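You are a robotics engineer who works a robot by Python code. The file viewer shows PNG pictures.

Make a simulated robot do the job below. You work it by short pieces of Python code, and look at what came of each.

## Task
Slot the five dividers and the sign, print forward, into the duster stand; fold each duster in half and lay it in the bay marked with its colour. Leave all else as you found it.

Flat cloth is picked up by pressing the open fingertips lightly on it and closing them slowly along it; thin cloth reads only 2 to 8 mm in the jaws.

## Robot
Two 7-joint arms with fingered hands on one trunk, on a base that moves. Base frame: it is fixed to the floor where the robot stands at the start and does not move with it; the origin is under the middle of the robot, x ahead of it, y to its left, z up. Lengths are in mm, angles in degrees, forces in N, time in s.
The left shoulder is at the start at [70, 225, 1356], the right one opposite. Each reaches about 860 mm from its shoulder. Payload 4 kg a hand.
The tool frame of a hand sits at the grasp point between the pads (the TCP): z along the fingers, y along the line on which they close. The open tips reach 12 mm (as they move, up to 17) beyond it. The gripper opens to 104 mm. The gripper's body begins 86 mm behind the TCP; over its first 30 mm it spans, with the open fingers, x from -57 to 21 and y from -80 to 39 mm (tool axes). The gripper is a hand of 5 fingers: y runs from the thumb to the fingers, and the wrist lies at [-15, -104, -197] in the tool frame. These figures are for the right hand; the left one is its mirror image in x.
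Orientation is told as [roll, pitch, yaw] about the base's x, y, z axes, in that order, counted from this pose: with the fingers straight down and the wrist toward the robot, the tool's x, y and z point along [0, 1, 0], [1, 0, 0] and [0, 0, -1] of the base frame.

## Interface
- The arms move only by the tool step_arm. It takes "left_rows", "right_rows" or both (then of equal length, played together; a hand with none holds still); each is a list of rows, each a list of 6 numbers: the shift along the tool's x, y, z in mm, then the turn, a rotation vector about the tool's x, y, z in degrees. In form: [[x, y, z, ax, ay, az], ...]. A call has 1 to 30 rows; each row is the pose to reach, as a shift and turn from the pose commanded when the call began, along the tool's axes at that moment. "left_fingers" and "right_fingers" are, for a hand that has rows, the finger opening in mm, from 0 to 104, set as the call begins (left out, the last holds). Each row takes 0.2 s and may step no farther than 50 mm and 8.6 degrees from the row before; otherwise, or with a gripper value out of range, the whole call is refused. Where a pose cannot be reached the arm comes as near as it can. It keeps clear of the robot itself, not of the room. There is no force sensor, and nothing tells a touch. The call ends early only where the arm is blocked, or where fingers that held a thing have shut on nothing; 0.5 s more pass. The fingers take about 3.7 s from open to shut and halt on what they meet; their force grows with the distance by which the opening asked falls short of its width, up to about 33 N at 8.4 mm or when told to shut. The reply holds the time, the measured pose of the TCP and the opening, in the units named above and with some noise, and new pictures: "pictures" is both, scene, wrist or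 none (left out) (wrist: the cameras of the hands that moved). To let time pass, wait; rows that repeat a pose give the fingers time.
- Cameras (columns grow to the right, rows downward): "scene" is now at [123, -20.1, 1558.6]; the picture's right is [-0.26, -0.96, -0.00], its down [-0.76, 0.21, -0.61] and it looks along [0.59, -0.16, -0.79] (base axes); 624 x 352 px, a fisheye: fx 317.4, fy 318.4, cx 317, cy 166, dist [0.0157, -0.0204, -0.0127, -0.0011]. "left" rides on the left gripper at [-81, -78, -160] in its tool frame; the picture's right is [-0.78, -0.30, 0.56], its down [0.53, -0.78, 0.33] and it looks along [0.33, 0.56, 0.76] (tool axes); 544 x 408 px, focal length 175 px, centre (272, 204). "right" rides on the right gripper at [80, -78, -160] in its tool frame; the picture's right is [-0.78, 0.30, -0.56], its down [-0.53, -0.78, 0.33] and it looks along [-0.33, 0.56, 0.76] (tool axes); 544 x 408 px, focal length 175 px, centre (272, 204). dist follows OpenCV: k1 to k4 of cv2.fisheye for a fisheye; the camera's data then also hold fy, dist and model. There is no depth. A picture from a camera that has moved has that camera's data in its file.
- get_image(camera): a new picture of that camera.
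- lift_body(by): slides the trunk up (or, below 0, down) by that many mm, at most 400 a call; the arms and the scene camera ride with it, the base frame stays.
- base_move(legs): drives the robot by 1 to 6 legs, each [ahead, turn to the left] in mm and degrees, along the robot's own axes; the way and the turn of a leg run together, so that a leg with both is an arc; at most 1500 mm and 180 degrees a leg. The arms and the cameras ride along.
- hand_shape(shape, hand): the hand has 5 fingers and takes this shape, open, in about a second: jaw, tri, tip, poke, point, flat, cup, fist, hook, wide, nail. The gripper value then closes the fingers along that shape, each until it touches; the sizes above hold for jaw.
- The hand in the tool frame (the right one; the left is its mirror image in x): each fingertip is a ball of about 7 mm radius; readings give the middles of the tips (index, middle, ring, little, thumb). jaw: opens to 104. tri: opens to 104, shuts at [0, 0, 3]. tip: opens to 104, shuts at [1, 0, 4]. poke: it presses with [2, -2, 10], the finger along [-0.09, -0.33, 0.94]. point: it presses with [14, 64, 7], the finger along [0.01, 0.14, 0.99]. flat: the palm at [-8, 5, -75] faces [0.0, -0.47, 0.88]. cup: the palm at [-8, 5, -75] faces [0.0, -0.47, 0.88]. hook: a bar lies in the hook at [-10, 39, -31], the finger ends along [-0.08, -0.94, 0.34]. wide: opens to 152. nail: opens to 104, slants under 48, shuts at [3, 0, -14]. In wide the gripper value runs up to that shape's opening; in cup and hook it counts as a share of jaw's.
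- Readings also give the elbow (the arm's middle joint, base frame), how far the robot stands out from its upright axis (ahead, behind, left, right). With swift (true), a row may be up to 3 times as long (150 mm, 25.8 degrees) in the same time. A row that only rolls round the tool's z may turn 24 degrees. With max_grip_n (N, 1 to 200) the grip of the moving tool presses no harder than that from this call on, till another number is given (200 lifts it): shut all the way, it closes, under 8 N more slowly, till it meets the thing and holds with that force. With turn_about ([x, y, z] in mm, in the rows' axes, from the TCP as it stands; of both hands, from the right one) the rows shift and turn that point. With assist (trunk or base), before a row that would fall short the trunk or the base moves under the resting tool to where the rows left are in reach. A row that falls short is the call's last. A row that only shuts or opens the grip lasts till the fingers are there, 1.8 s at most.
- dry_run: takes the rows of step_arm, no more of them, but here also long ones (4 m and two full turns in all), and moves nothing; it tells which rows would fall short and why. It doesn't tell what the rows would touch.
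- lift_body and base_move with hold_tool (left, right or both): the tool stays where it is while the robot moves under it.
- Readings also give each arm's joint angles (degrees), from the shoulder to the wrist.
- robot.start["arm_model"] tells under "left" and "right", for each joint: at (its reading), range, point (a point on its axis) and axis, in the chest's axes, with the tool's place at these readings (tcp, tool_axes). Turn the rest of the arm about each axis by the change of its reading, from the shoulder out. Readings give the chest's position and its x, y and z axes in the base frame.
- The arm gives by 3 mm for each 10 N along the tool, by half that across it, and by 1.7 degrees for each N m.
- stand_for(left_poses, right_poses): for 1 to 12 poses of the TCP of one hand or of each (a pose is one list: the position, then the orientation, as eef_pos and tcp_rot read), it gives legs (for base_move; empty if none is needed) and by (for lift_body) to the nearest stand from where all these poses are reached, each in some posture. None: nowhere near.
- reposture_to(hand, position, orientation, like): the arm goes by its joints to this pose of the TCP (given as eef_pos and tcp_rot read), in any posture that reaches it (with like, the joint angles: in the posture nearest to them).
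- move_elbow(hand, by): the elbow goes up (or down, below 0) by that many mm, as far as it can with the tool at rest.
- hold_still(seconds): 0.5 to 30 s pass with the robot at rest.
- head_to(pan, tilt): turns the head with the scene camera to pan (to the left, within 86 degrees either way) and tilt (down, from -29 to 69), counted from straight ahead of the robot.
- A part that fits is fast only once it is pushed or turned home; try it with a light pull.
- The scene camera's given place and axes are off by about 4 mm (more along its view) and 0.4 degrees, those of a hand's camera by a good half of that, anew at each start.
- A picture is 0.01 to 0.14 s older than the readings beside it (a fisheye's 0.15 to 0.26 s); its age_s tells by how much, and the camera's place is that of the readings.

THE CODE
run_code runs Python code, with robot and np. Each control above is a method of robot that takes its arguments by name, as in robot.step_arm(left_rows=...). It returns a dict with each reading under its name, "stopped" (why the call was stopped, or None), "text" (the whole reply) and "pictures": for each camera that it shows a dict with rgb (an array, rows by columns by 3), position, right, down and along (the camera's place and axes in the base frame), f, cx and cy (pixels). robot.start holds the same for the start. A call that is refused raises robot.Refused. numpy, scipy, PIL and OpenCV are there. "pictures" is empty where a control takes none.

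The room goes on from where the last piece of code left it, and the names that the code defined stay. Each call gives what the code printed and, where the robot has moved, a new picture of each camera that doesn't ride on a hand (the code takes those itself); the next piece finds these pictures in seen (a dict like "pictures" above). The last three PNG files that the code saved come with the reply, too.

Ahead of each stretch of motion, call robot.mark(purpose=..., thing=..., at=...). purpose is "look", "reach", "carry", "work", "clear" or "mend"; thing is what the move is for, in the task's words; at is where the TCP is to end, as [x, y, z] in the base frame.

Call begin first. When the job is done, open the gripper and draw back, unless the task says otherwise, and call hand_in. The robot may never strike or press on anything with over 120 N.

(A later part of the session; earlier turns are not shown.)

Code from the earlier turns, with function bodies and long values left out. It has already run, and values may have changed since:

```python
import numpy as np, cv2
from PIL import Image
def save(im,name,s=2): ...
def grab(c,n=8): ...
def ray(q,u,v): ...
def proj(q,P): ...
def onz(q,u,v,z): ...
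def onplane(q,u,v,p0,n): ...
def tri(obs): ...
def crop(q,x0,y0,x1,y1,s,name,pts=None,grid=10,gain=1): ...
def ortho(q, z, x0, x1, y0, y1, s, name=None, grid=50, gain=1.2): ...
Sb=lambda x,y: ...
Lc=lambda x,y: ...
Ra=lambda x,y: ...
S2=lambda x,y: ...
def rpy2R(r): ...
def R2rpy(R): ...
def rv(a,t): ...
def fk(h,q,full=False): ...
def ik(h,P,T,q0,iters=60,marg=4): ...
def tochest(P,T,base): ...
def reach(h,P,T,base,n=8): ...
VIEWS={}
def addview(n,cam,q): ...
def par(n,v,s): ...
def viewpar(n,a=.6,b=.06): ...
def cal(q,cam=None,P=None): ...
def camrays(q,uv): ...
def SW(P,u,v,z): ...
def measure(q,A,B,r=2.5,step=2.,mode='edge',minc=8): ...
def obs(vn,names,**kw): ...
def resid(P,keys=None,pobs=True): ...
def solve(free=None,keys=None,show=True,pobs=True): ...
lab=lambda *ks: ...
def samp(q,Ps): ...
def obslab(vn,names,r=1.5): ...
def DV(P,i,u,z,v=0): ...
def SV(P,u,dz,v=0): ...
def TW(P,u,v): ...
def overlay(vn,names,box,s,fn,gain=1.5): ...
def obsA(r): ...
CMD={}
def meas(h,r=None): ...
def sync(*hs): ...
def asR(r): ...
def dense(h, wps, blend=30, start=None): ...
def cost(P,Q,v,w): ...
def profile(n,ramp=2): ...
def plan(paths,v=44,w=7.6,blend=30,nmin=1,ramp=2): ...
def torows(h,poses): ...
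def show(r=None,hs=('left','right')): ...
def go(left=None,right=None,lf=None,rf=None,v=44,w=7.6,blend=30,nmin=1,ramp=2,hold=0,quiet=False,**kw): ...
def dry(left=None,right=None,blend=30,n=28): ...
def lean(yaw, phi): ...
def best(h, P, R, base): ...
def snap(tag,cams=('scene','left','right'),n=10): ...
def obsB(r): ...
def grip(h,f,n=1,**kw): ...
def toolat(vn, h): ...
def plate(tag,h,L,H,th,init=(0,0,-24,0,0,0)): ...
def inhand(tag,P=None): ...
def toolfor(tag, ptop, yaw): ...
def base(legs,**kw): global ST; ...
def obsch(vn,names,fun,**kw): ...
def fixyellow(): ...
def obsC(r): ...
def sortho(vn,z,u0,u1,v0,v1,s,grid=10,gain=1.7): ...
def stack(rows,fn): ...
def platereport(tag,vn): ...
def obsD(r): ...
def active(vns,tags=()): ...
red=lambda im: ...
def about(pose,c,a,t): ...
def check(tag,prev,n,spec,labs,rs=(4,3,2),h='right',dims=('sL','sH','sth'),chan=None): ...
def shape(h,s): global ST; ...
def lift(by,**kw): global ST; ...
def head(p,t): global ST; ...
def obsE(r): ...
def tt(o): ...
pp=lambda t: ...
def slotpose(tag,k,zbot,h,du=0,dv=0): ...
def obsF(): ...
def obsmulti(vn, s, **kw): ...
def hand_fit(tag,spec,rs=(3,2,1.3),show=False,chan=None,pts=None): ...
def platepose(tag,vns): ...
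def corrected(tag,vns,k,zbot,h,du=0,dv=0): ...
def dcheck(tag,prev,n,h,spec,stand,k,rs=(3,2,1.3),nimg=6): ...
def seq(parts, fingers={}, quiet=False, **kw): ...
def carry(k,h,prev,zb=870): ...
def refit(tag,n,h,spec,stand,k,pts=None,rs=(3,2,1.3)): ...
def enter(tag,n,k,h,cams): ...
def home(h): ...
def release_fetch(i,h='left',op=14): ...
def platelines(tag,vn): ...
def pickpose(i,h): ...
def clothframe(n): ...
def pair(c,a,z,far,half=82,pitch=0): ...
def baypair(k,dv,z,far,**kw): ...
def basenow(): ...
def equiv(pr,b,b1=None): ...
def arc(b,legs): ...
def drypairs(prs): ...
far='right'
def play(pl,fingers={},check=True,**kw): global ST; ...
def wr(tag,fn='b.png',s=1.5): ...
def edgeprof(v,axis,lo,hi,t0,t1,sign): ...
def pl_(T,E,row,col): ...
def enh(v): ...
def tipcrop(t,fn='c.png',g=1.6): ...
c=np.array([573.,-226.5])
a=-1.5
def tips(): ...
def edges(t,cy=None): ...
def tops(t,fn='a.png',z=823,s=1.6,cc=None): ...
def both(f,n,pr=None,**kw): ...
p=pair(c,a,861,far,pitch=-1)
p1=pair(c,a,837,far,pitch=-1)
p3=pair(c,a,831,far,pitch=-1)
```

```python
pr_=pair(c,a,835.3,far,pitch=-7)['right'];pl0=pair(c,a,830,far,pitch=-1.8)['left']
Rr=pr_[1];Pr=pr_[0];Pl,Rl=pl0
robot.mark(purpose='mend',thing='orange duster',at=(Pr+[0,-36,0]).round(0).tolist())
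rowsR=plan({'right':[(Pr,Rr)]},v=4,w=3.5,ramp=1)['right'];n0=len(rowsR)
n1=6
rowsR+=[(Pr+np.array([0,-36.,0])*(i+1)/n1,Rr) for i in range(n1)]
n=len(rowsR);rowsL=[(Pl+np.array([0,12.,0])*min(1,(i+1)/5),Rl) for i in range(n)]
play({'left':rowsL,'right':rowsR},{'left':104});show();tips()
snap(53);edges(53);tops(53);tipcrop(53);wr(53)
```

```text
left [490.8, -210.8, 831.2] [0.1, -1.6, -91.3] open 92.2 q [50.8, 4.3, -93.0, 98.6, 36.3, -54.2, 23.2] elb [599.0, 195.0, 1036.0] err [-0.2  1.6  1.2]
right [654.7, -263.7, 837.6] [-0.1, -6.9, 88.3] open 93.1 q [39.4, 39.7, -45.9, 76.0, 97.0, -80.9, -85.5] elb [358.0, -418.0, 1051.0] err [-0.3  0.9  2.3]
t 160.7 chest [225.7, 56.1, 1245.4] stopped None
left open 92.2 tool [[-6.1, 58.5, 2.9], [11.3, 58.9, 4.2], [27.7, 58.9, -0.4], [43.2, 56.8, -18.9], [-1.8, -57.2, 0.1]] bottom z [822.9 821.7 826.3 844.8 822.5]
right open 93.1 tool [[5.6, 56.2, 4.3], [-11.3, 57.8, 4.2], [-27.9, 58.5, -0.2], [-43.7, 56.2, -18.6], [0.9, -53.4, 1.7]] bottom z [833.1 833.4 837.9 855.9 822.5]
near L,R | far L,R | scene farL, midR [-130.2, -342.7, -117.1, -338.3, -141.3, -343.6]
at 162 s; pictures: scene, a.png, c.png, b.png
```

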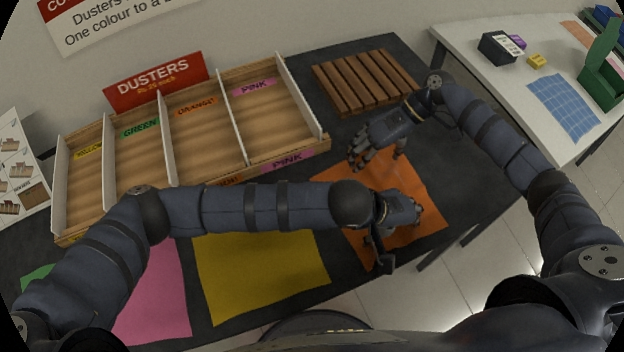

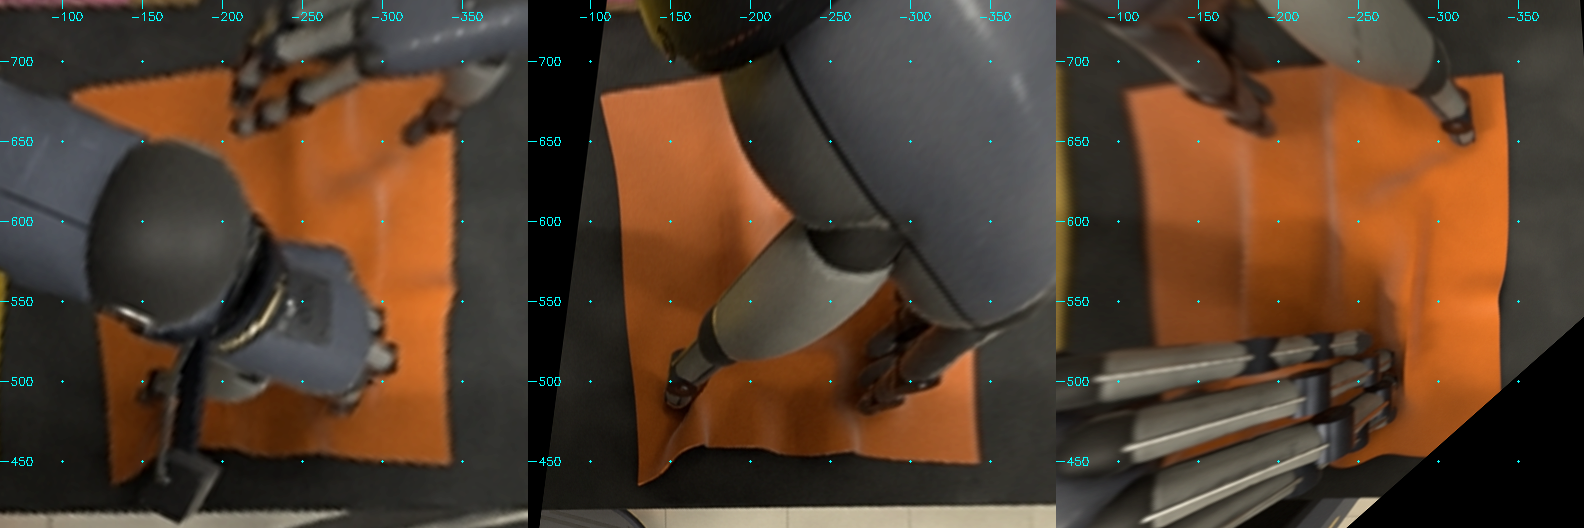

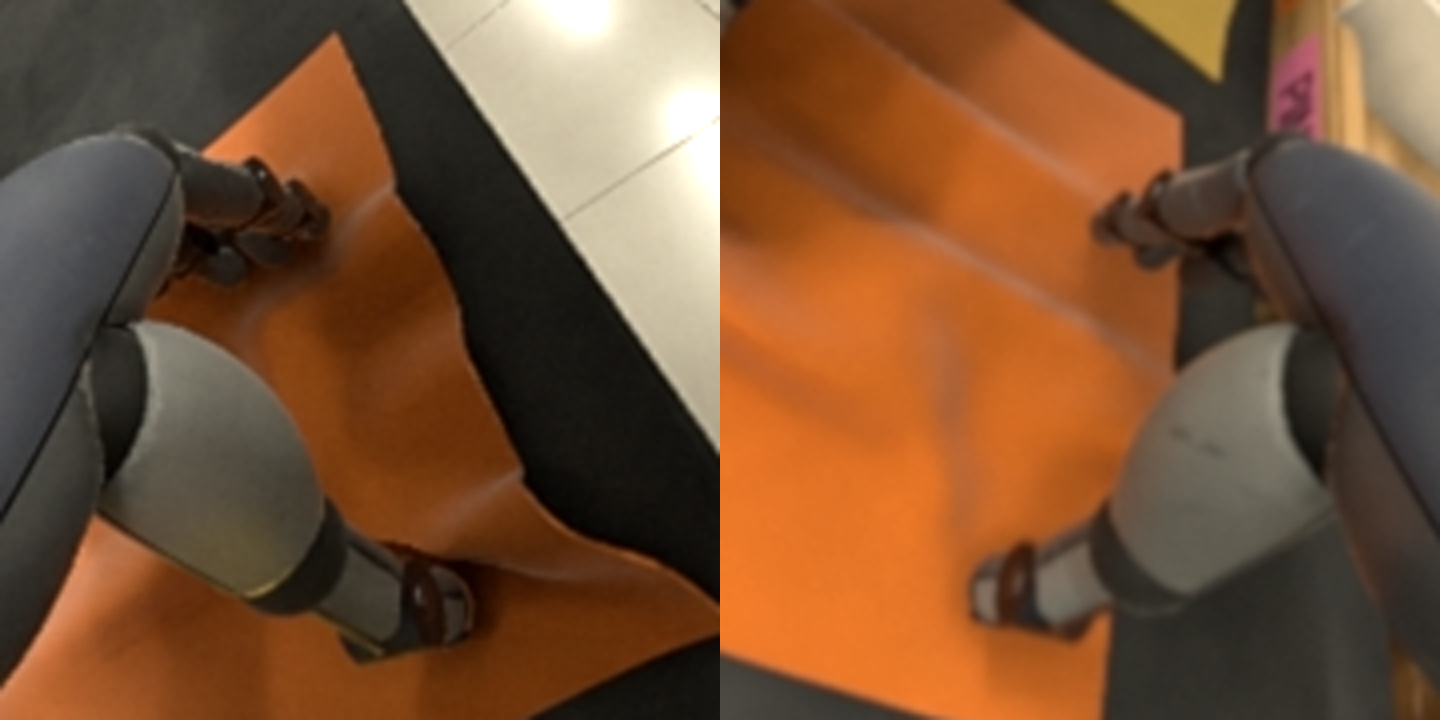

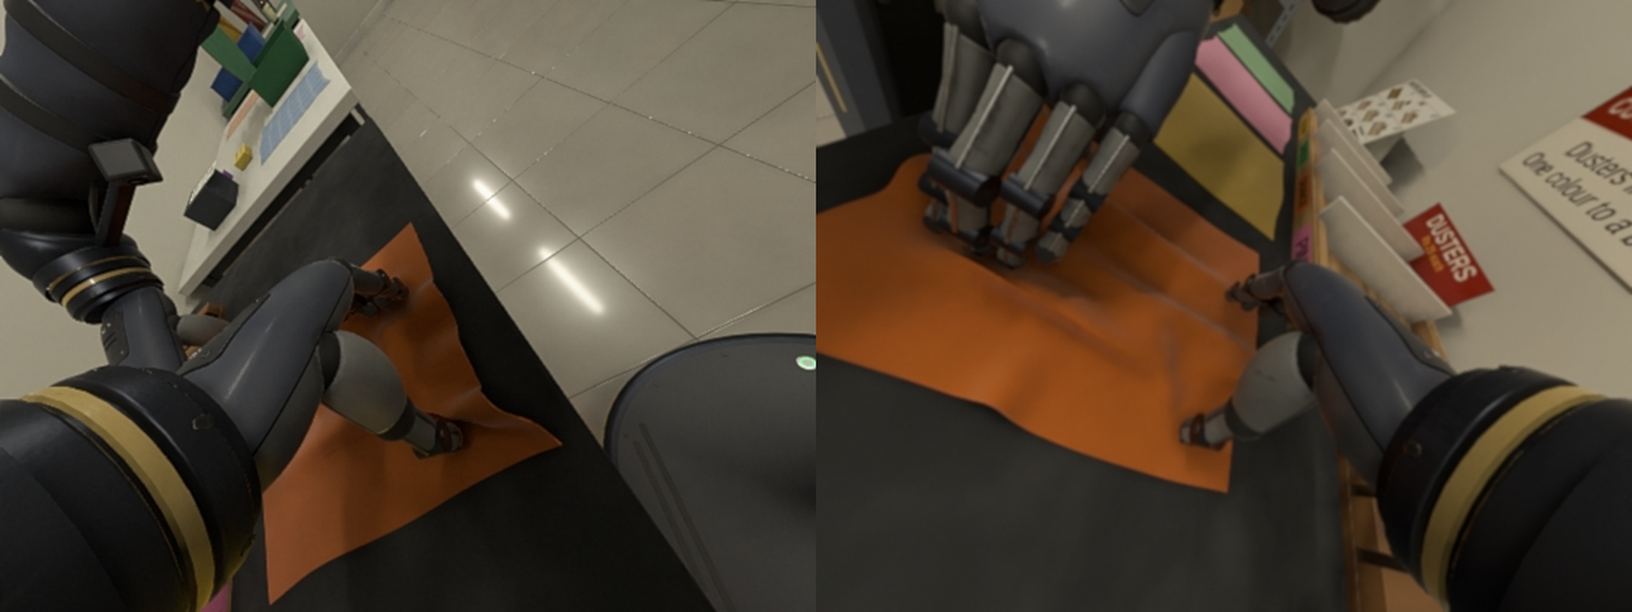

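```python
c=np.array([572.,-226.5]);a=-4.5
p=pair(c,a,858,far,pitch=-1.5)
robot.mark(purpose='mend',thing='orange duster',at=p['right'][0].round(0).tolist())
up={h:[(CMD[h][0]+[0,0,16],None)] for h in p}
go(left=up['left'],right=up['right'],v=10,ramp=1,quiet=True)
go(left=[p['left']],right=[p['right']],lf=38,rf=38,v=5,nmin=9,ramp=2)
tips();snap(54);tops(54,s=1.7);tipcrop(54);wr(54)
```

```text
left [490.4, -219.7, 857.8] [0.2, -1.6, -94.3] open 37.4 q [54.0, 2.9, -91.7, 99.3, 41.4, -55.8, 20.2] elb [608.0, 184.0, 1051.0] err [ 0.1  0.4 -0.2]
right [653.5, -233.1, 857.9] [0.1, -1.6, 85.5] open 37.9 q [40.2, 40.1, -47.9, 86.6, 90.3, -78.2, -71.5] elb [359.0, -419.9, 1054.0] err [-0.2 -0.2 -0.1]
t 164.6 chest [226.1, 55.4, 1245.4] stopped None
left open 37.4 tool [[-6.1, 26.3, 3.6], [10.7, 26.0, 4.1], [27.9, 26.9, -0.5], [43.3, 28.5, -12.3], [-0.2, -26.7, 2.9]] bottom z [847.9 847.5 852.1 864.  847.2]
right open 37.9 tool [[5.6, 25.7, 4.5], [-11.0, 26.2, 4.0], [-28.4, 26.2, 0.4], [-43.0, 29.4, -12.0], [-0.3, -25.7, 3.2]] bottom z [847.1 847.6 851.2 863.6 847. ]
at 165 s; pictures: scene, a.png, c.png, b.png
```

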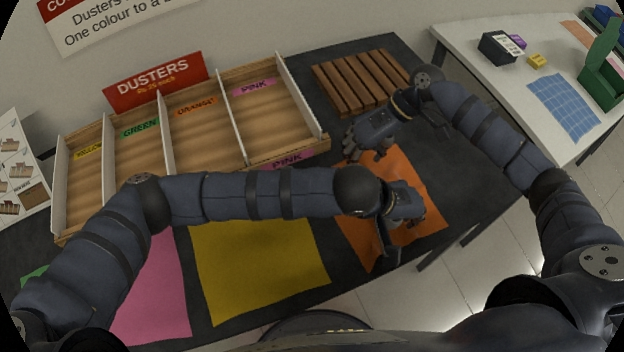

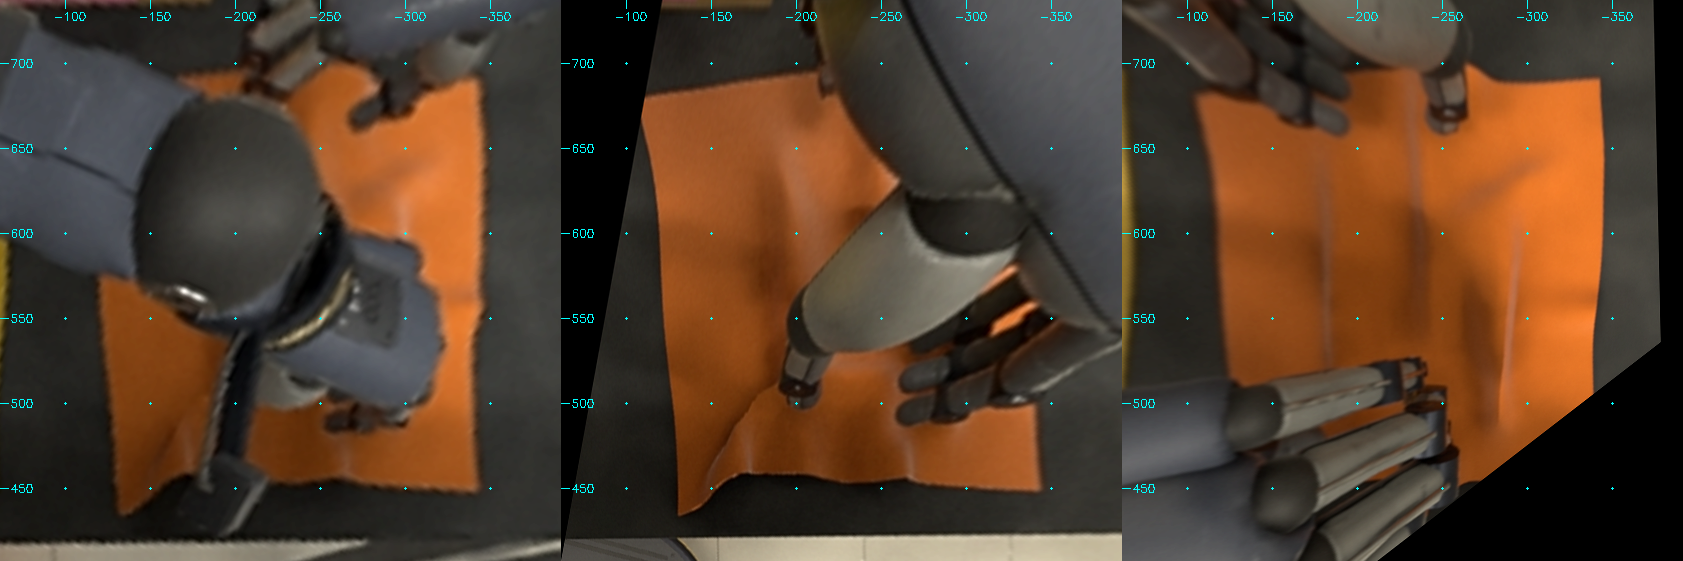

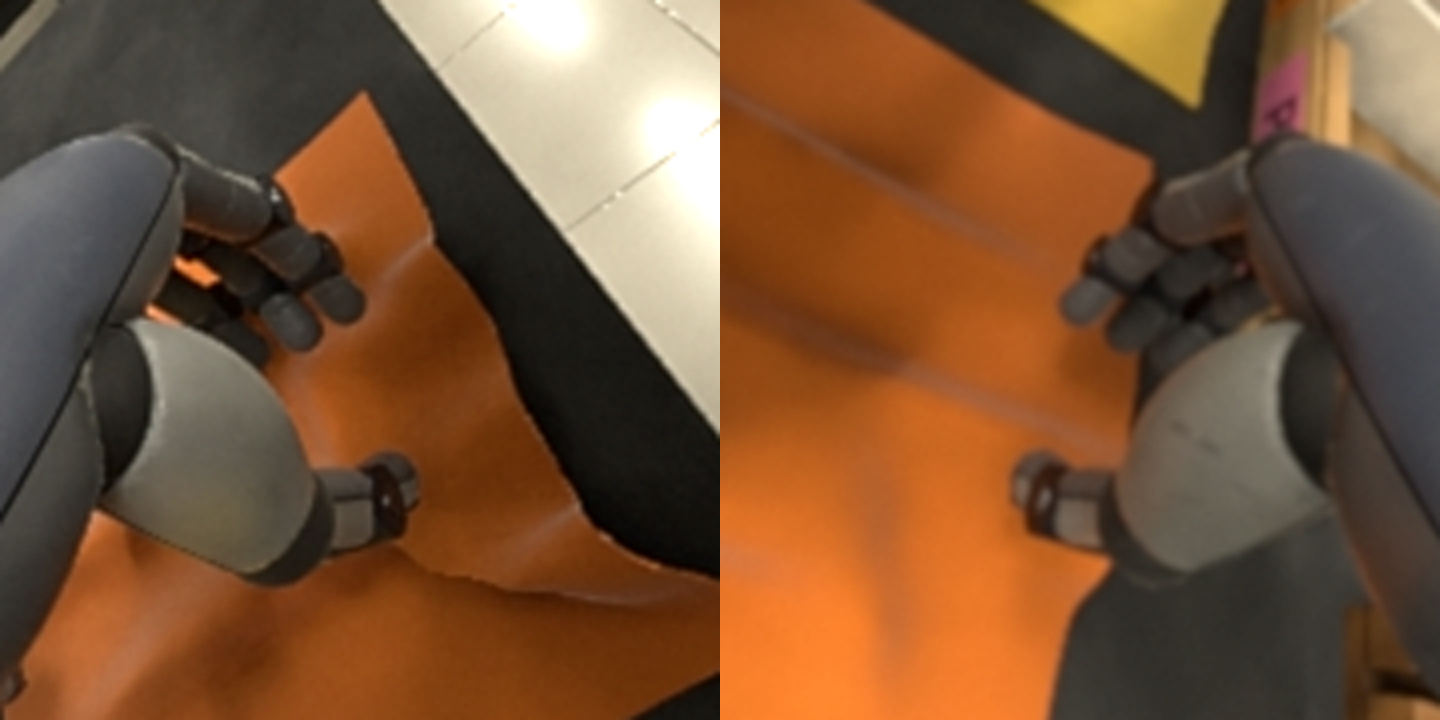

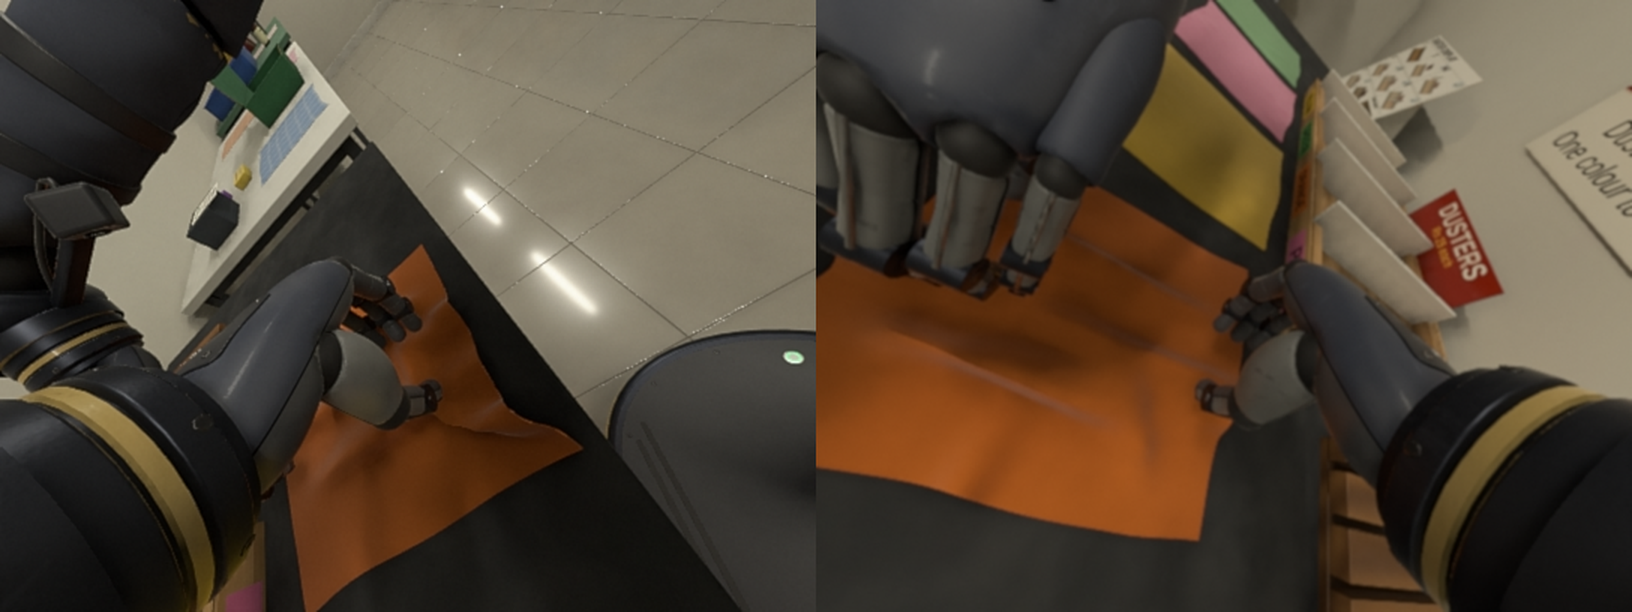

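```python
c=np.array([572.,-225.]);a=-3.5
p1=pair(c,a,839,far,pitch=-1.5);p3=pair(c,a,830.3,far,pitch=-1.5)
robot.mark(purpose='reach',thing='orange duster',at=p3['right'][0].round(0).tolist())
seq([({h:[p1[h]] for h in p1},dict(v=10,ramp=1)),({h:[p3[h]] for h in p1},dict(v=4.5,ramp=1))])
tips()
both(0,2,p3,max_grip_n=5);show();tips()
snap(55);tops(55,s=1.7);tipcrop(55)
```

```text
left [489.2, -219.8, 833.3] [0.1, -1.5, -93.5] open 37.9 q [51.5, 2.8, -92.9, 96.5, 39.0, -53.4, 19.9] elb [599.0, 186.0, 1039.0] err [-1.   0.2  3. ]
right [654.3, -229.7, 833.2] [-0.1, -1.4, 86.3] open 38.5 q [39.0, 38.3, -48.8, 83.3, 89.1, -76.9, -74.8] elb [361.0, -412.0, 1045.0] err [0.5 0.3 2.9]
t 166.3 chest [225.1, 55.9, 1245.6] stopped None
left open 37.9 tool [[-6.1, 26.3, 3.6], [10.7, 26.0, 4.1], [27.9, 26.9, -0.5], [43.3, 28.5, -12.3], [-0.2, -26.7, 2.9]] bottom z [823.4 822.9 827.6 839.4 822.7]
right open 38.5 tool [[5.6, 25.7, 4.5], [-11.0, 26.2, 4.0], [-28.4, 26.2, 0.4], [-43.0, 29.4, -12.0], [0.0, -27.2, 2.8]] bottom z [822.3 822.9 826.5 839.  822.7]
left [489.0, -218.9, 832.6] [0.1, -1.4, -93.5] open 0.0 q [51.5, 2.8, -92.9, 96.6, 39.0, -53.5, 20.0] elb [599.0, 186.0, 1039.0] err [-1.2  1.1  2.3]
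right [654.5, -230.5, 832.9] [-0.1, -1.4, 86.3] open 0.0 q [39.0, 38.3, -48.8, 83.3, 89.2, -76.9, -74.9] elb [361.0, -412.0, 1045.0] err [ 0.7 -0.5  2.6]
t 168.8 chest [225.2, 55.9, 1245.4] stopped None
left open 0.0 tool [[-6.9, -3.6, 1.7], [10.7, -2.4, 3.2], [27.8, -0.2, 0.2], [43.6, 1.2, -12.2], [0.6, -14.6, 2.6]] bottom z [823.8 822.4 825.4 837.9 822.6]
right open 0.0 tool [[5.6, -4.3, 1.9], [-9.5, -1.4, 3.7], [-28.2, -1.1, 0.0], [-42.5, 0.7, -11.8], [0.1, -15.8, 2.7]] bottom z [823.9 822.2 825.9 837.8 822.8]
at 169 s; pictures: scene, a.png, c.png
```

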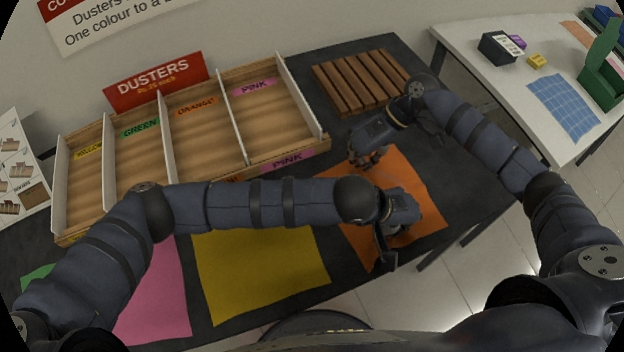

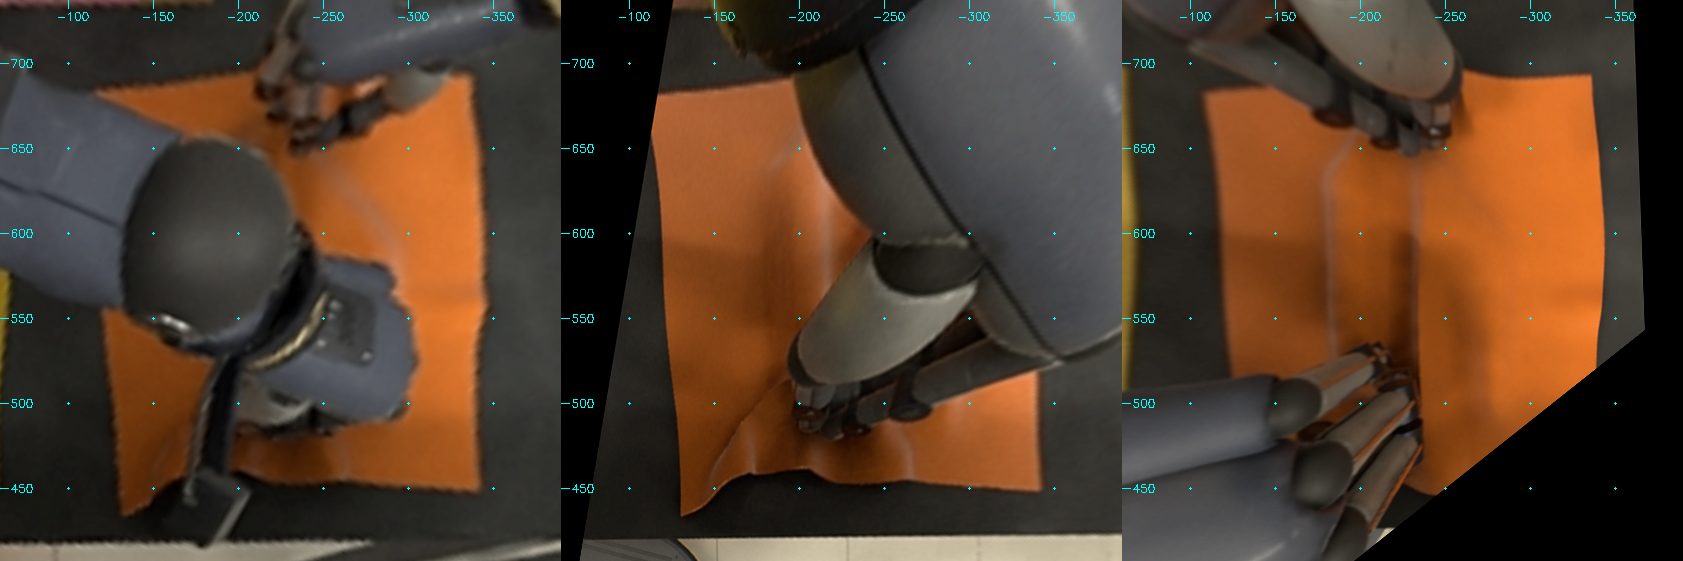

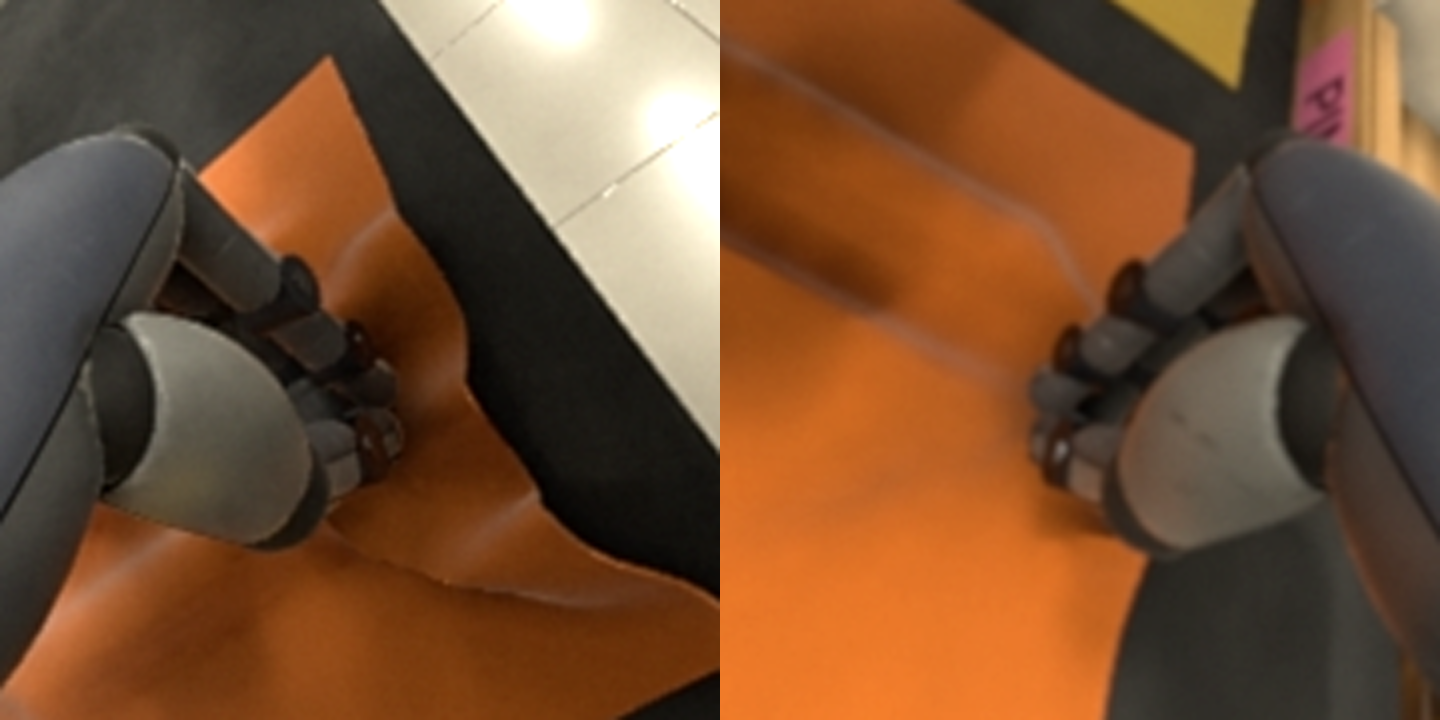

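```python
c=np.array([572.,-222.5]);a=-3.5
p1=pair(c,a,847,far,pitch=-1.3);p3=pair(c,a,832.3,far,pitch=-1.3)
robot.mark(purpose='mend',thing='orange duster',at=p3['right'][0].round(0).tolist())
play({h:[p1[h]] for h in p1})
play({h:[p1[h]]*4+[(p1[h][0]+[0,0,dz],p1[h][1]) for dz in(-2,-6,-10,-13)]+[p3[h]] for h in p1},{'left':48,'right':48})
show();tips();snap(56)
both(28,3,p3,max_grip_n=5);show();tips()
snap(57);tipcrop(57)
Image.fromarray(np.vstack([np.hstack([ortho(cal(VIEWS[v+str(t)]),823,410,740,-390,-60,1.6,gain=1.5) for v in'SLR']) for t in(56,57)])).save('a.png')
```

```text
left [490.1, -217.6, 833.4] [0.1, -1.5, -93.5] open 47.4 q [52.2, 3.2, -93.4, 97.1, 39.1, -53.0, 20.7] elb [602.0, 188.0, 1042.0] err [-0.1 -0.1  1.1]
right [654.1, -227.4, 833.7] [0.0, -1.6, 86.4] open 45.5 q [39.6, 38.7, -50.0, 83.7, 89.9, -76.2, -74.5] elb [362.0, -414.0, 1048.1] err [0.3 0.1 1.4]
t 172.8 chest [225.7, 55.5, 1245.4] stopped None
left open 47.4 tool [[-6.2, 31.2, 3.6], [11.0, 31.1, 3.7], [26.9, 32.2, -0.2], [42.6, 33.1, -11.3], [-0.7, -33.9, 3.0]] bottom z [823.6 823.5 827.5 838.6 822.5]
right open 45.5 tool [[5.8, 30.3, 4.7], [-11.3, 30.6, 4.6], [-26.5, 32.6, 0.4], [-43.8, 32.7, -11.5], [0.0, -32.1, 3.2]] bottom z [822.8 823.  827.2 839.1 822.6]
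left [490.0, -217.5, 832.8] [0.1, -1.5, -93.5] open 22.6 q [52.1, 3.2, -93.5, 97.1, 39.0, -53.0, 20.7] elb [602.0, 188.0, 1041.0] err [-0.2 -0.   0.5]
right [654.1, -227.6, 832.8] [0.0, -1.5, 86.4] open 23.9 q [39.6, 38.7, -50.1, 83.7, 89.8, -76.1, -74.5] elb [362.0, -414.0, 1048.1] err [ 0.3 -0.1  0.5]
t 174.7 chest [225.9, 55.3, 1245.3] stopped None
left open 22.6 tool [[-6.1, 17.0, 4.1], [10.5, 16.6, 3.5], [27.0, 14.1, 1.2], [41.7, 15.1, -11.7], [0.7, -17.6, 2.1]] bottom z [822.1 822.8 825.  838.  823.2]
right open 23.9 tool [[6.5, 16.1, 3.9], [-11.0, 18.6, 3.0], [-26.5, 13.4, -0.3], [-43.1, 15.9, -12.0], [0.5, -18.0, 1.3]] bottom z [822.3 823.3 826.5 838.2 824. ]
at 175 s; pictures: scene, c.png, a.png
```

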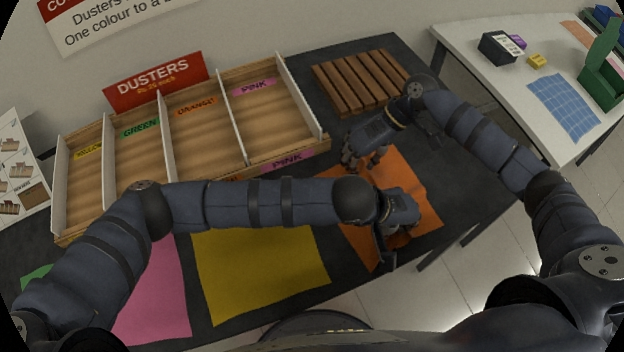

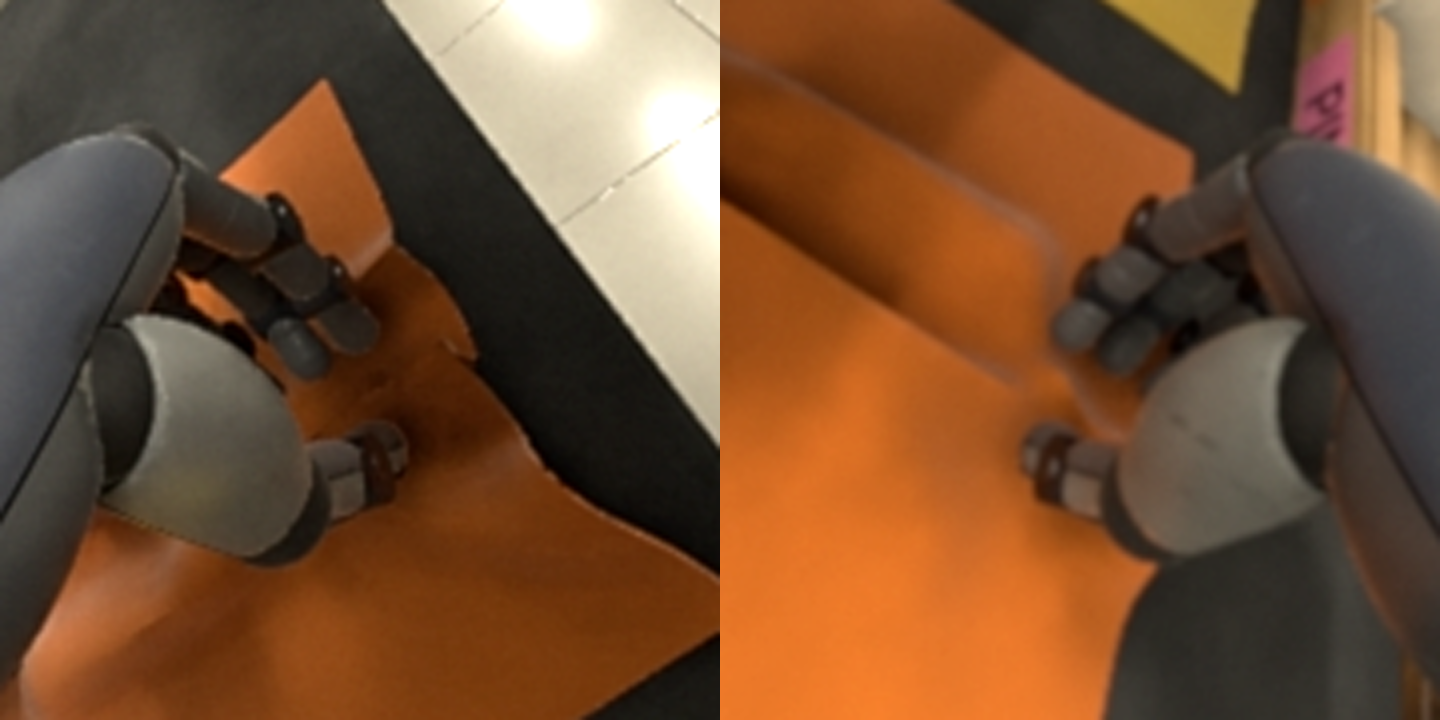

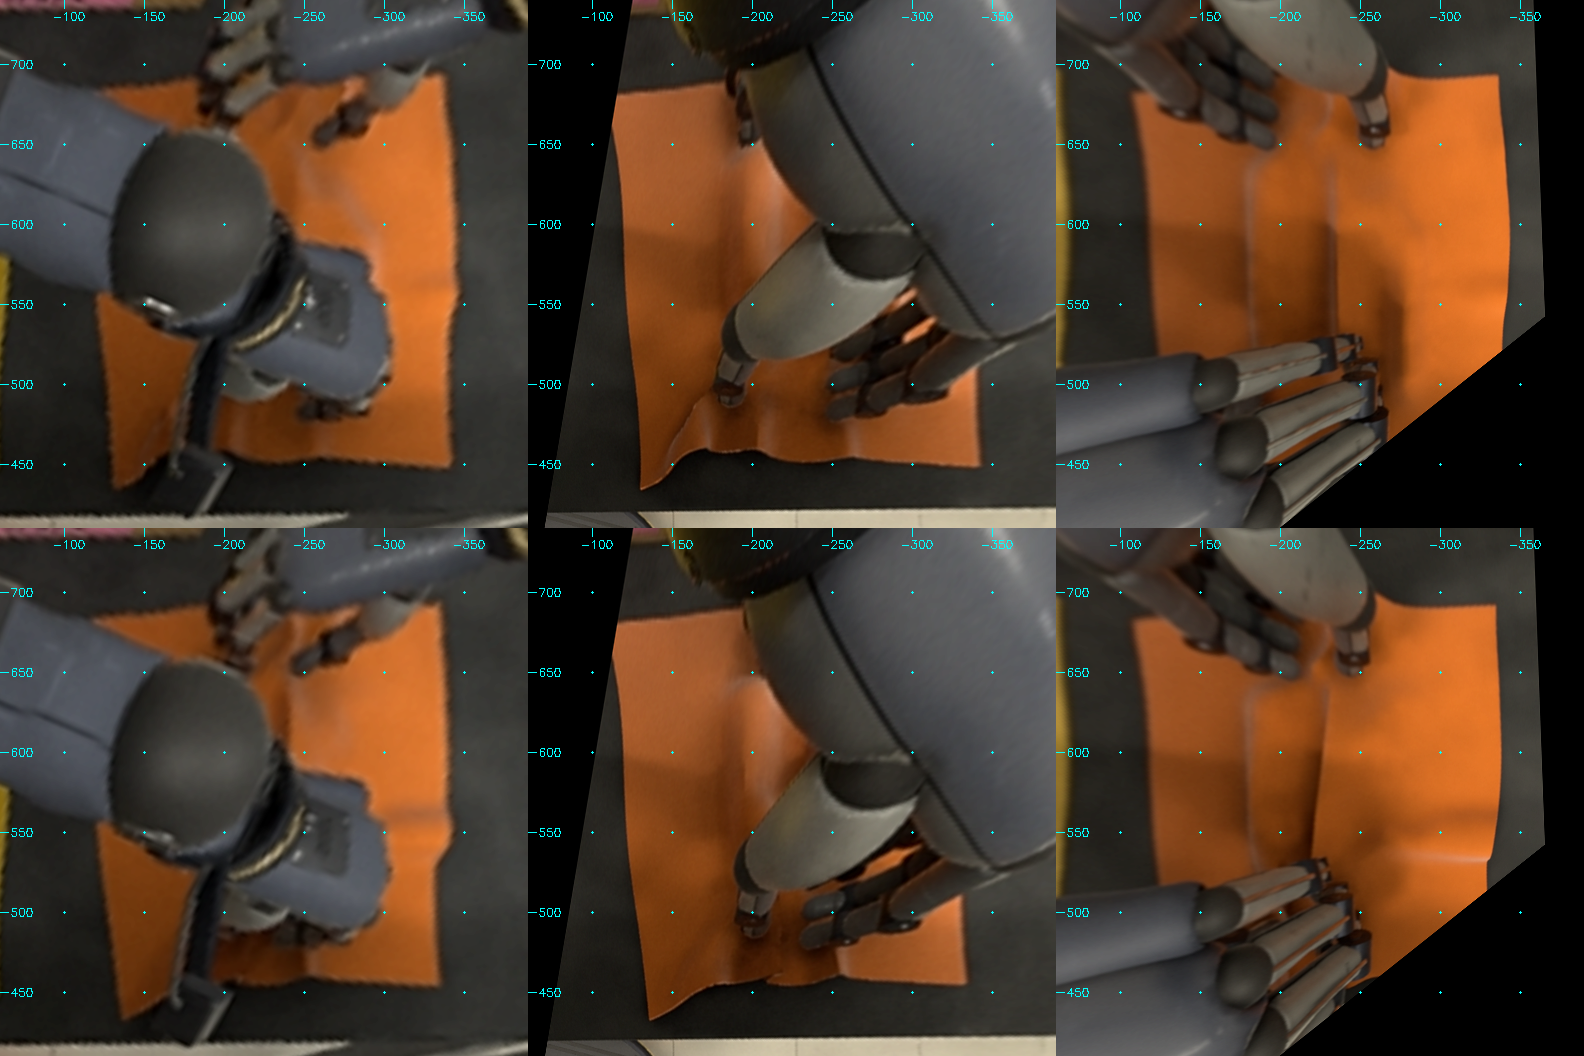

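```python
p3=pair(c,a,832.0,far,pitch=-3)
both(0,3,p3,max_grip_n=5);show();tips()
snap(58);tipcrop(58);tops(58,s=1.7)
```

```text
left [490.2, -217.4, 832.5] [0.2, -3.1, -93.5] open 13.6 q [51.4, 4.2, -93.3, 97.8, 37.8, -51.5, 20.7] elb [601.0, 194.0, 1038.0] err [0.  0.1 0.5]
right [654.0, -227.3, 832.5] [0.0, -3.0, 86.4] open 15.4 q [39.1, 38.6, -49.4, 82.9, 91.2, -76.0, -75.8] elb [360.0, -413.0, 1046.0] err [0.2 0.2 0.5]
t 176.0 chest [225.7, 55.1, 1245.3] stopped None
left open 13.6 tool [[-7.1, 9.4, 3.2], [11.2, 10.7, 2.8], [28.0, 7.3, -0.3], [42.5, 9.1, -12.3], [-0.1, -11.3, 1.3]] bottom z [822.8 823.3 826.3 838.4 823.6]
right open 15.4 tool [[5.7, 11.9, 3.2], [-11.5, 12.9, 3.0], [-26.9, 8.3, 0.2], [-42.8, 11.0, -12.3], [0.2, -11.9, 2.5]] bottom z [822.9 823.2 825.7 838.4 822.4]
at 177 s; pictures: scene, c.png, a.png
```

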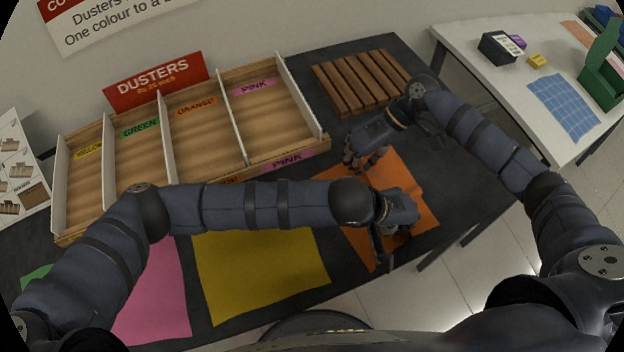

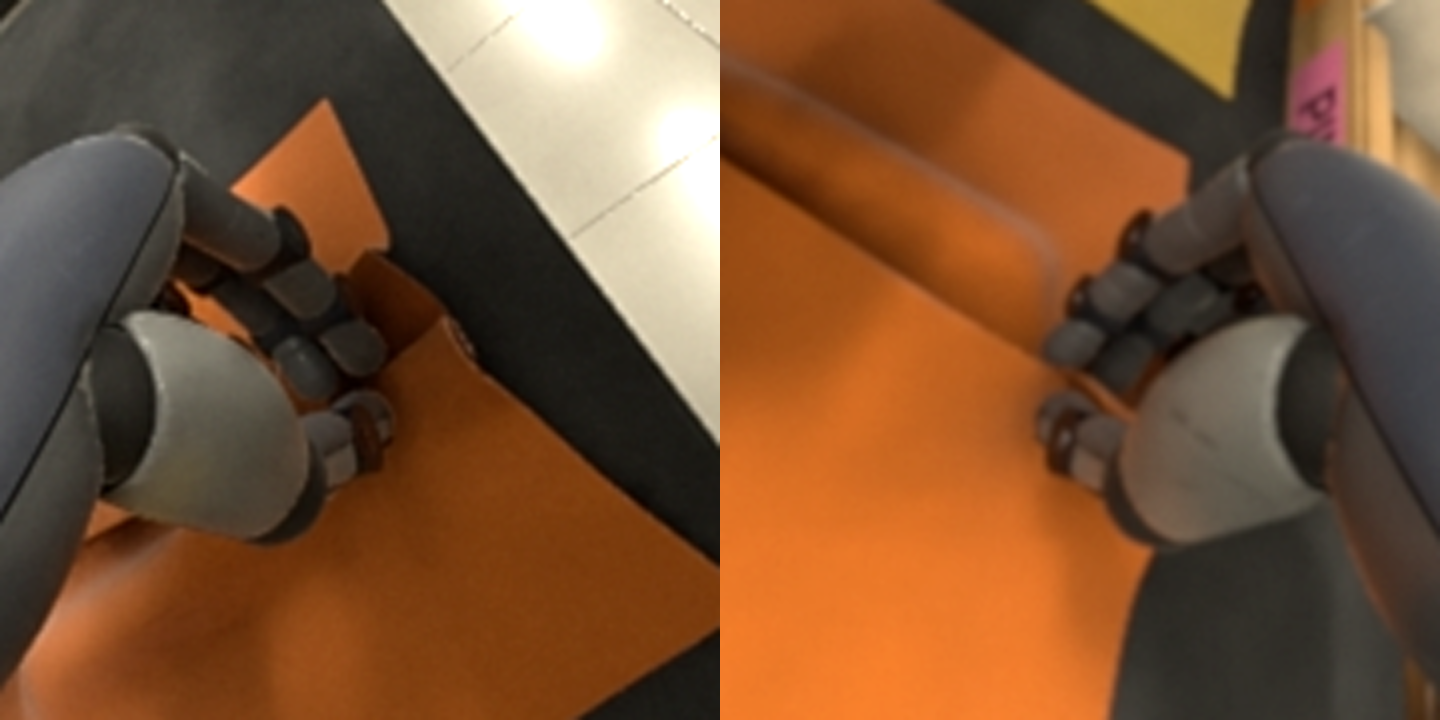

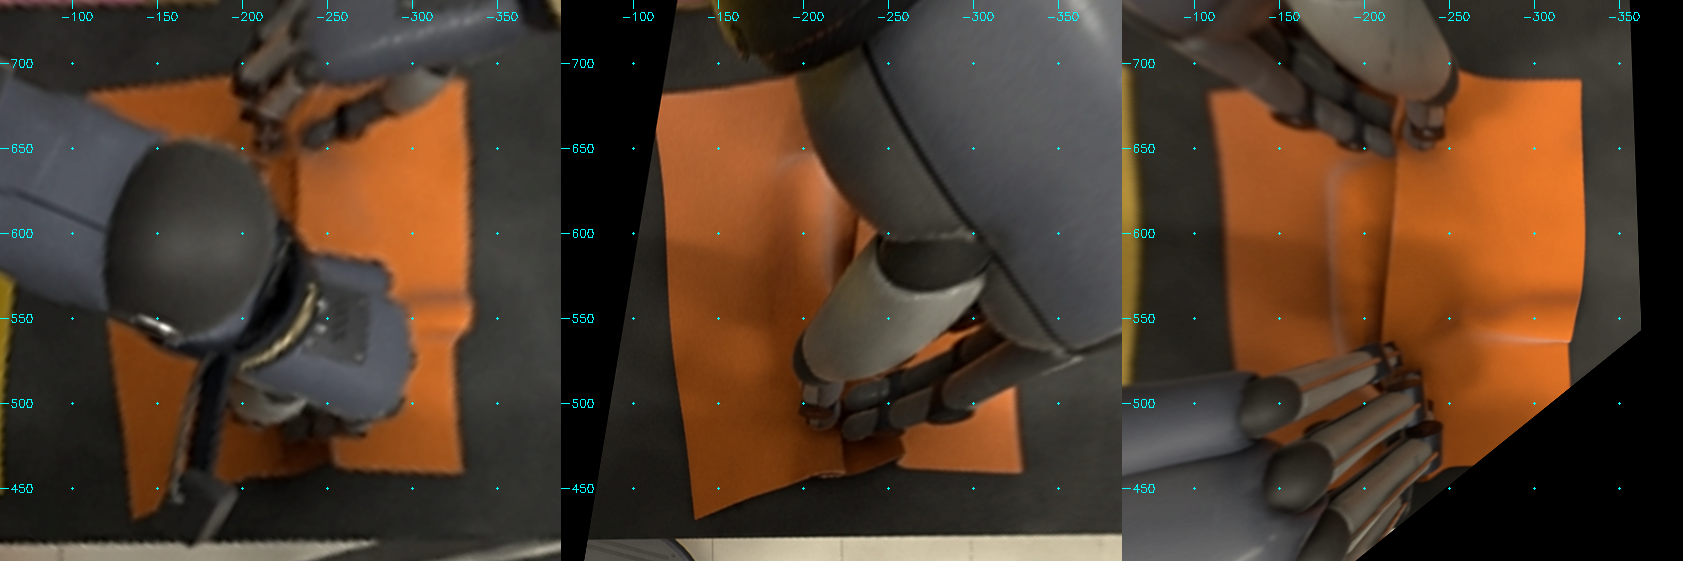

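```python
both(0,2,p3,max_grip_n=12);show();tips()
snap(59);tipcrop(59);tops(59,s=1.7)
```

```text
left [490.2, -217.3, 832.7] [0.2, -3.1, -93.5] open 1.9 q [51.4, 4.2, -93.3, 97.8, 37.8, -51.5, 20.7] elb [601.0, 194.0, 1038.0] err [0.  0.2 0.7]
right [654.2, -227.2, 833.0] [0.0, -3.1, 86.4] open 3.8 q [39.1, 38.6, -49.3, 83.0, 91.2, -76.0, -75.8] elb [360.0, -413.0, 1046.0] err [0.4 0.3 1. ]
t 179.0 chest [225.7, 55.2, 1245.3] stopped None
left open 1.9 tool [[-5.0, 5.6, 2.8], [11.2, 2.7, 1.9], [27.7, 1.6, 1.4], [42.0, 2.7, -12.3], [1.3, -2.8, 0.7]] bottom z [823.2 824.  824.5 838.3 824.9]
right open 3.8 tool [[6.0, 7.8, 4.5], [-10.5, 6.6, 2.9], [-27.0, 3.0, -0.6], [-43.4, 5.3, -13.1], [-0.2, -6.1, 1.1]] bottom z [821.9 823.5 826.8 839.4 824.6]
at 179 s; pictures: scene, c.png, a.png
```

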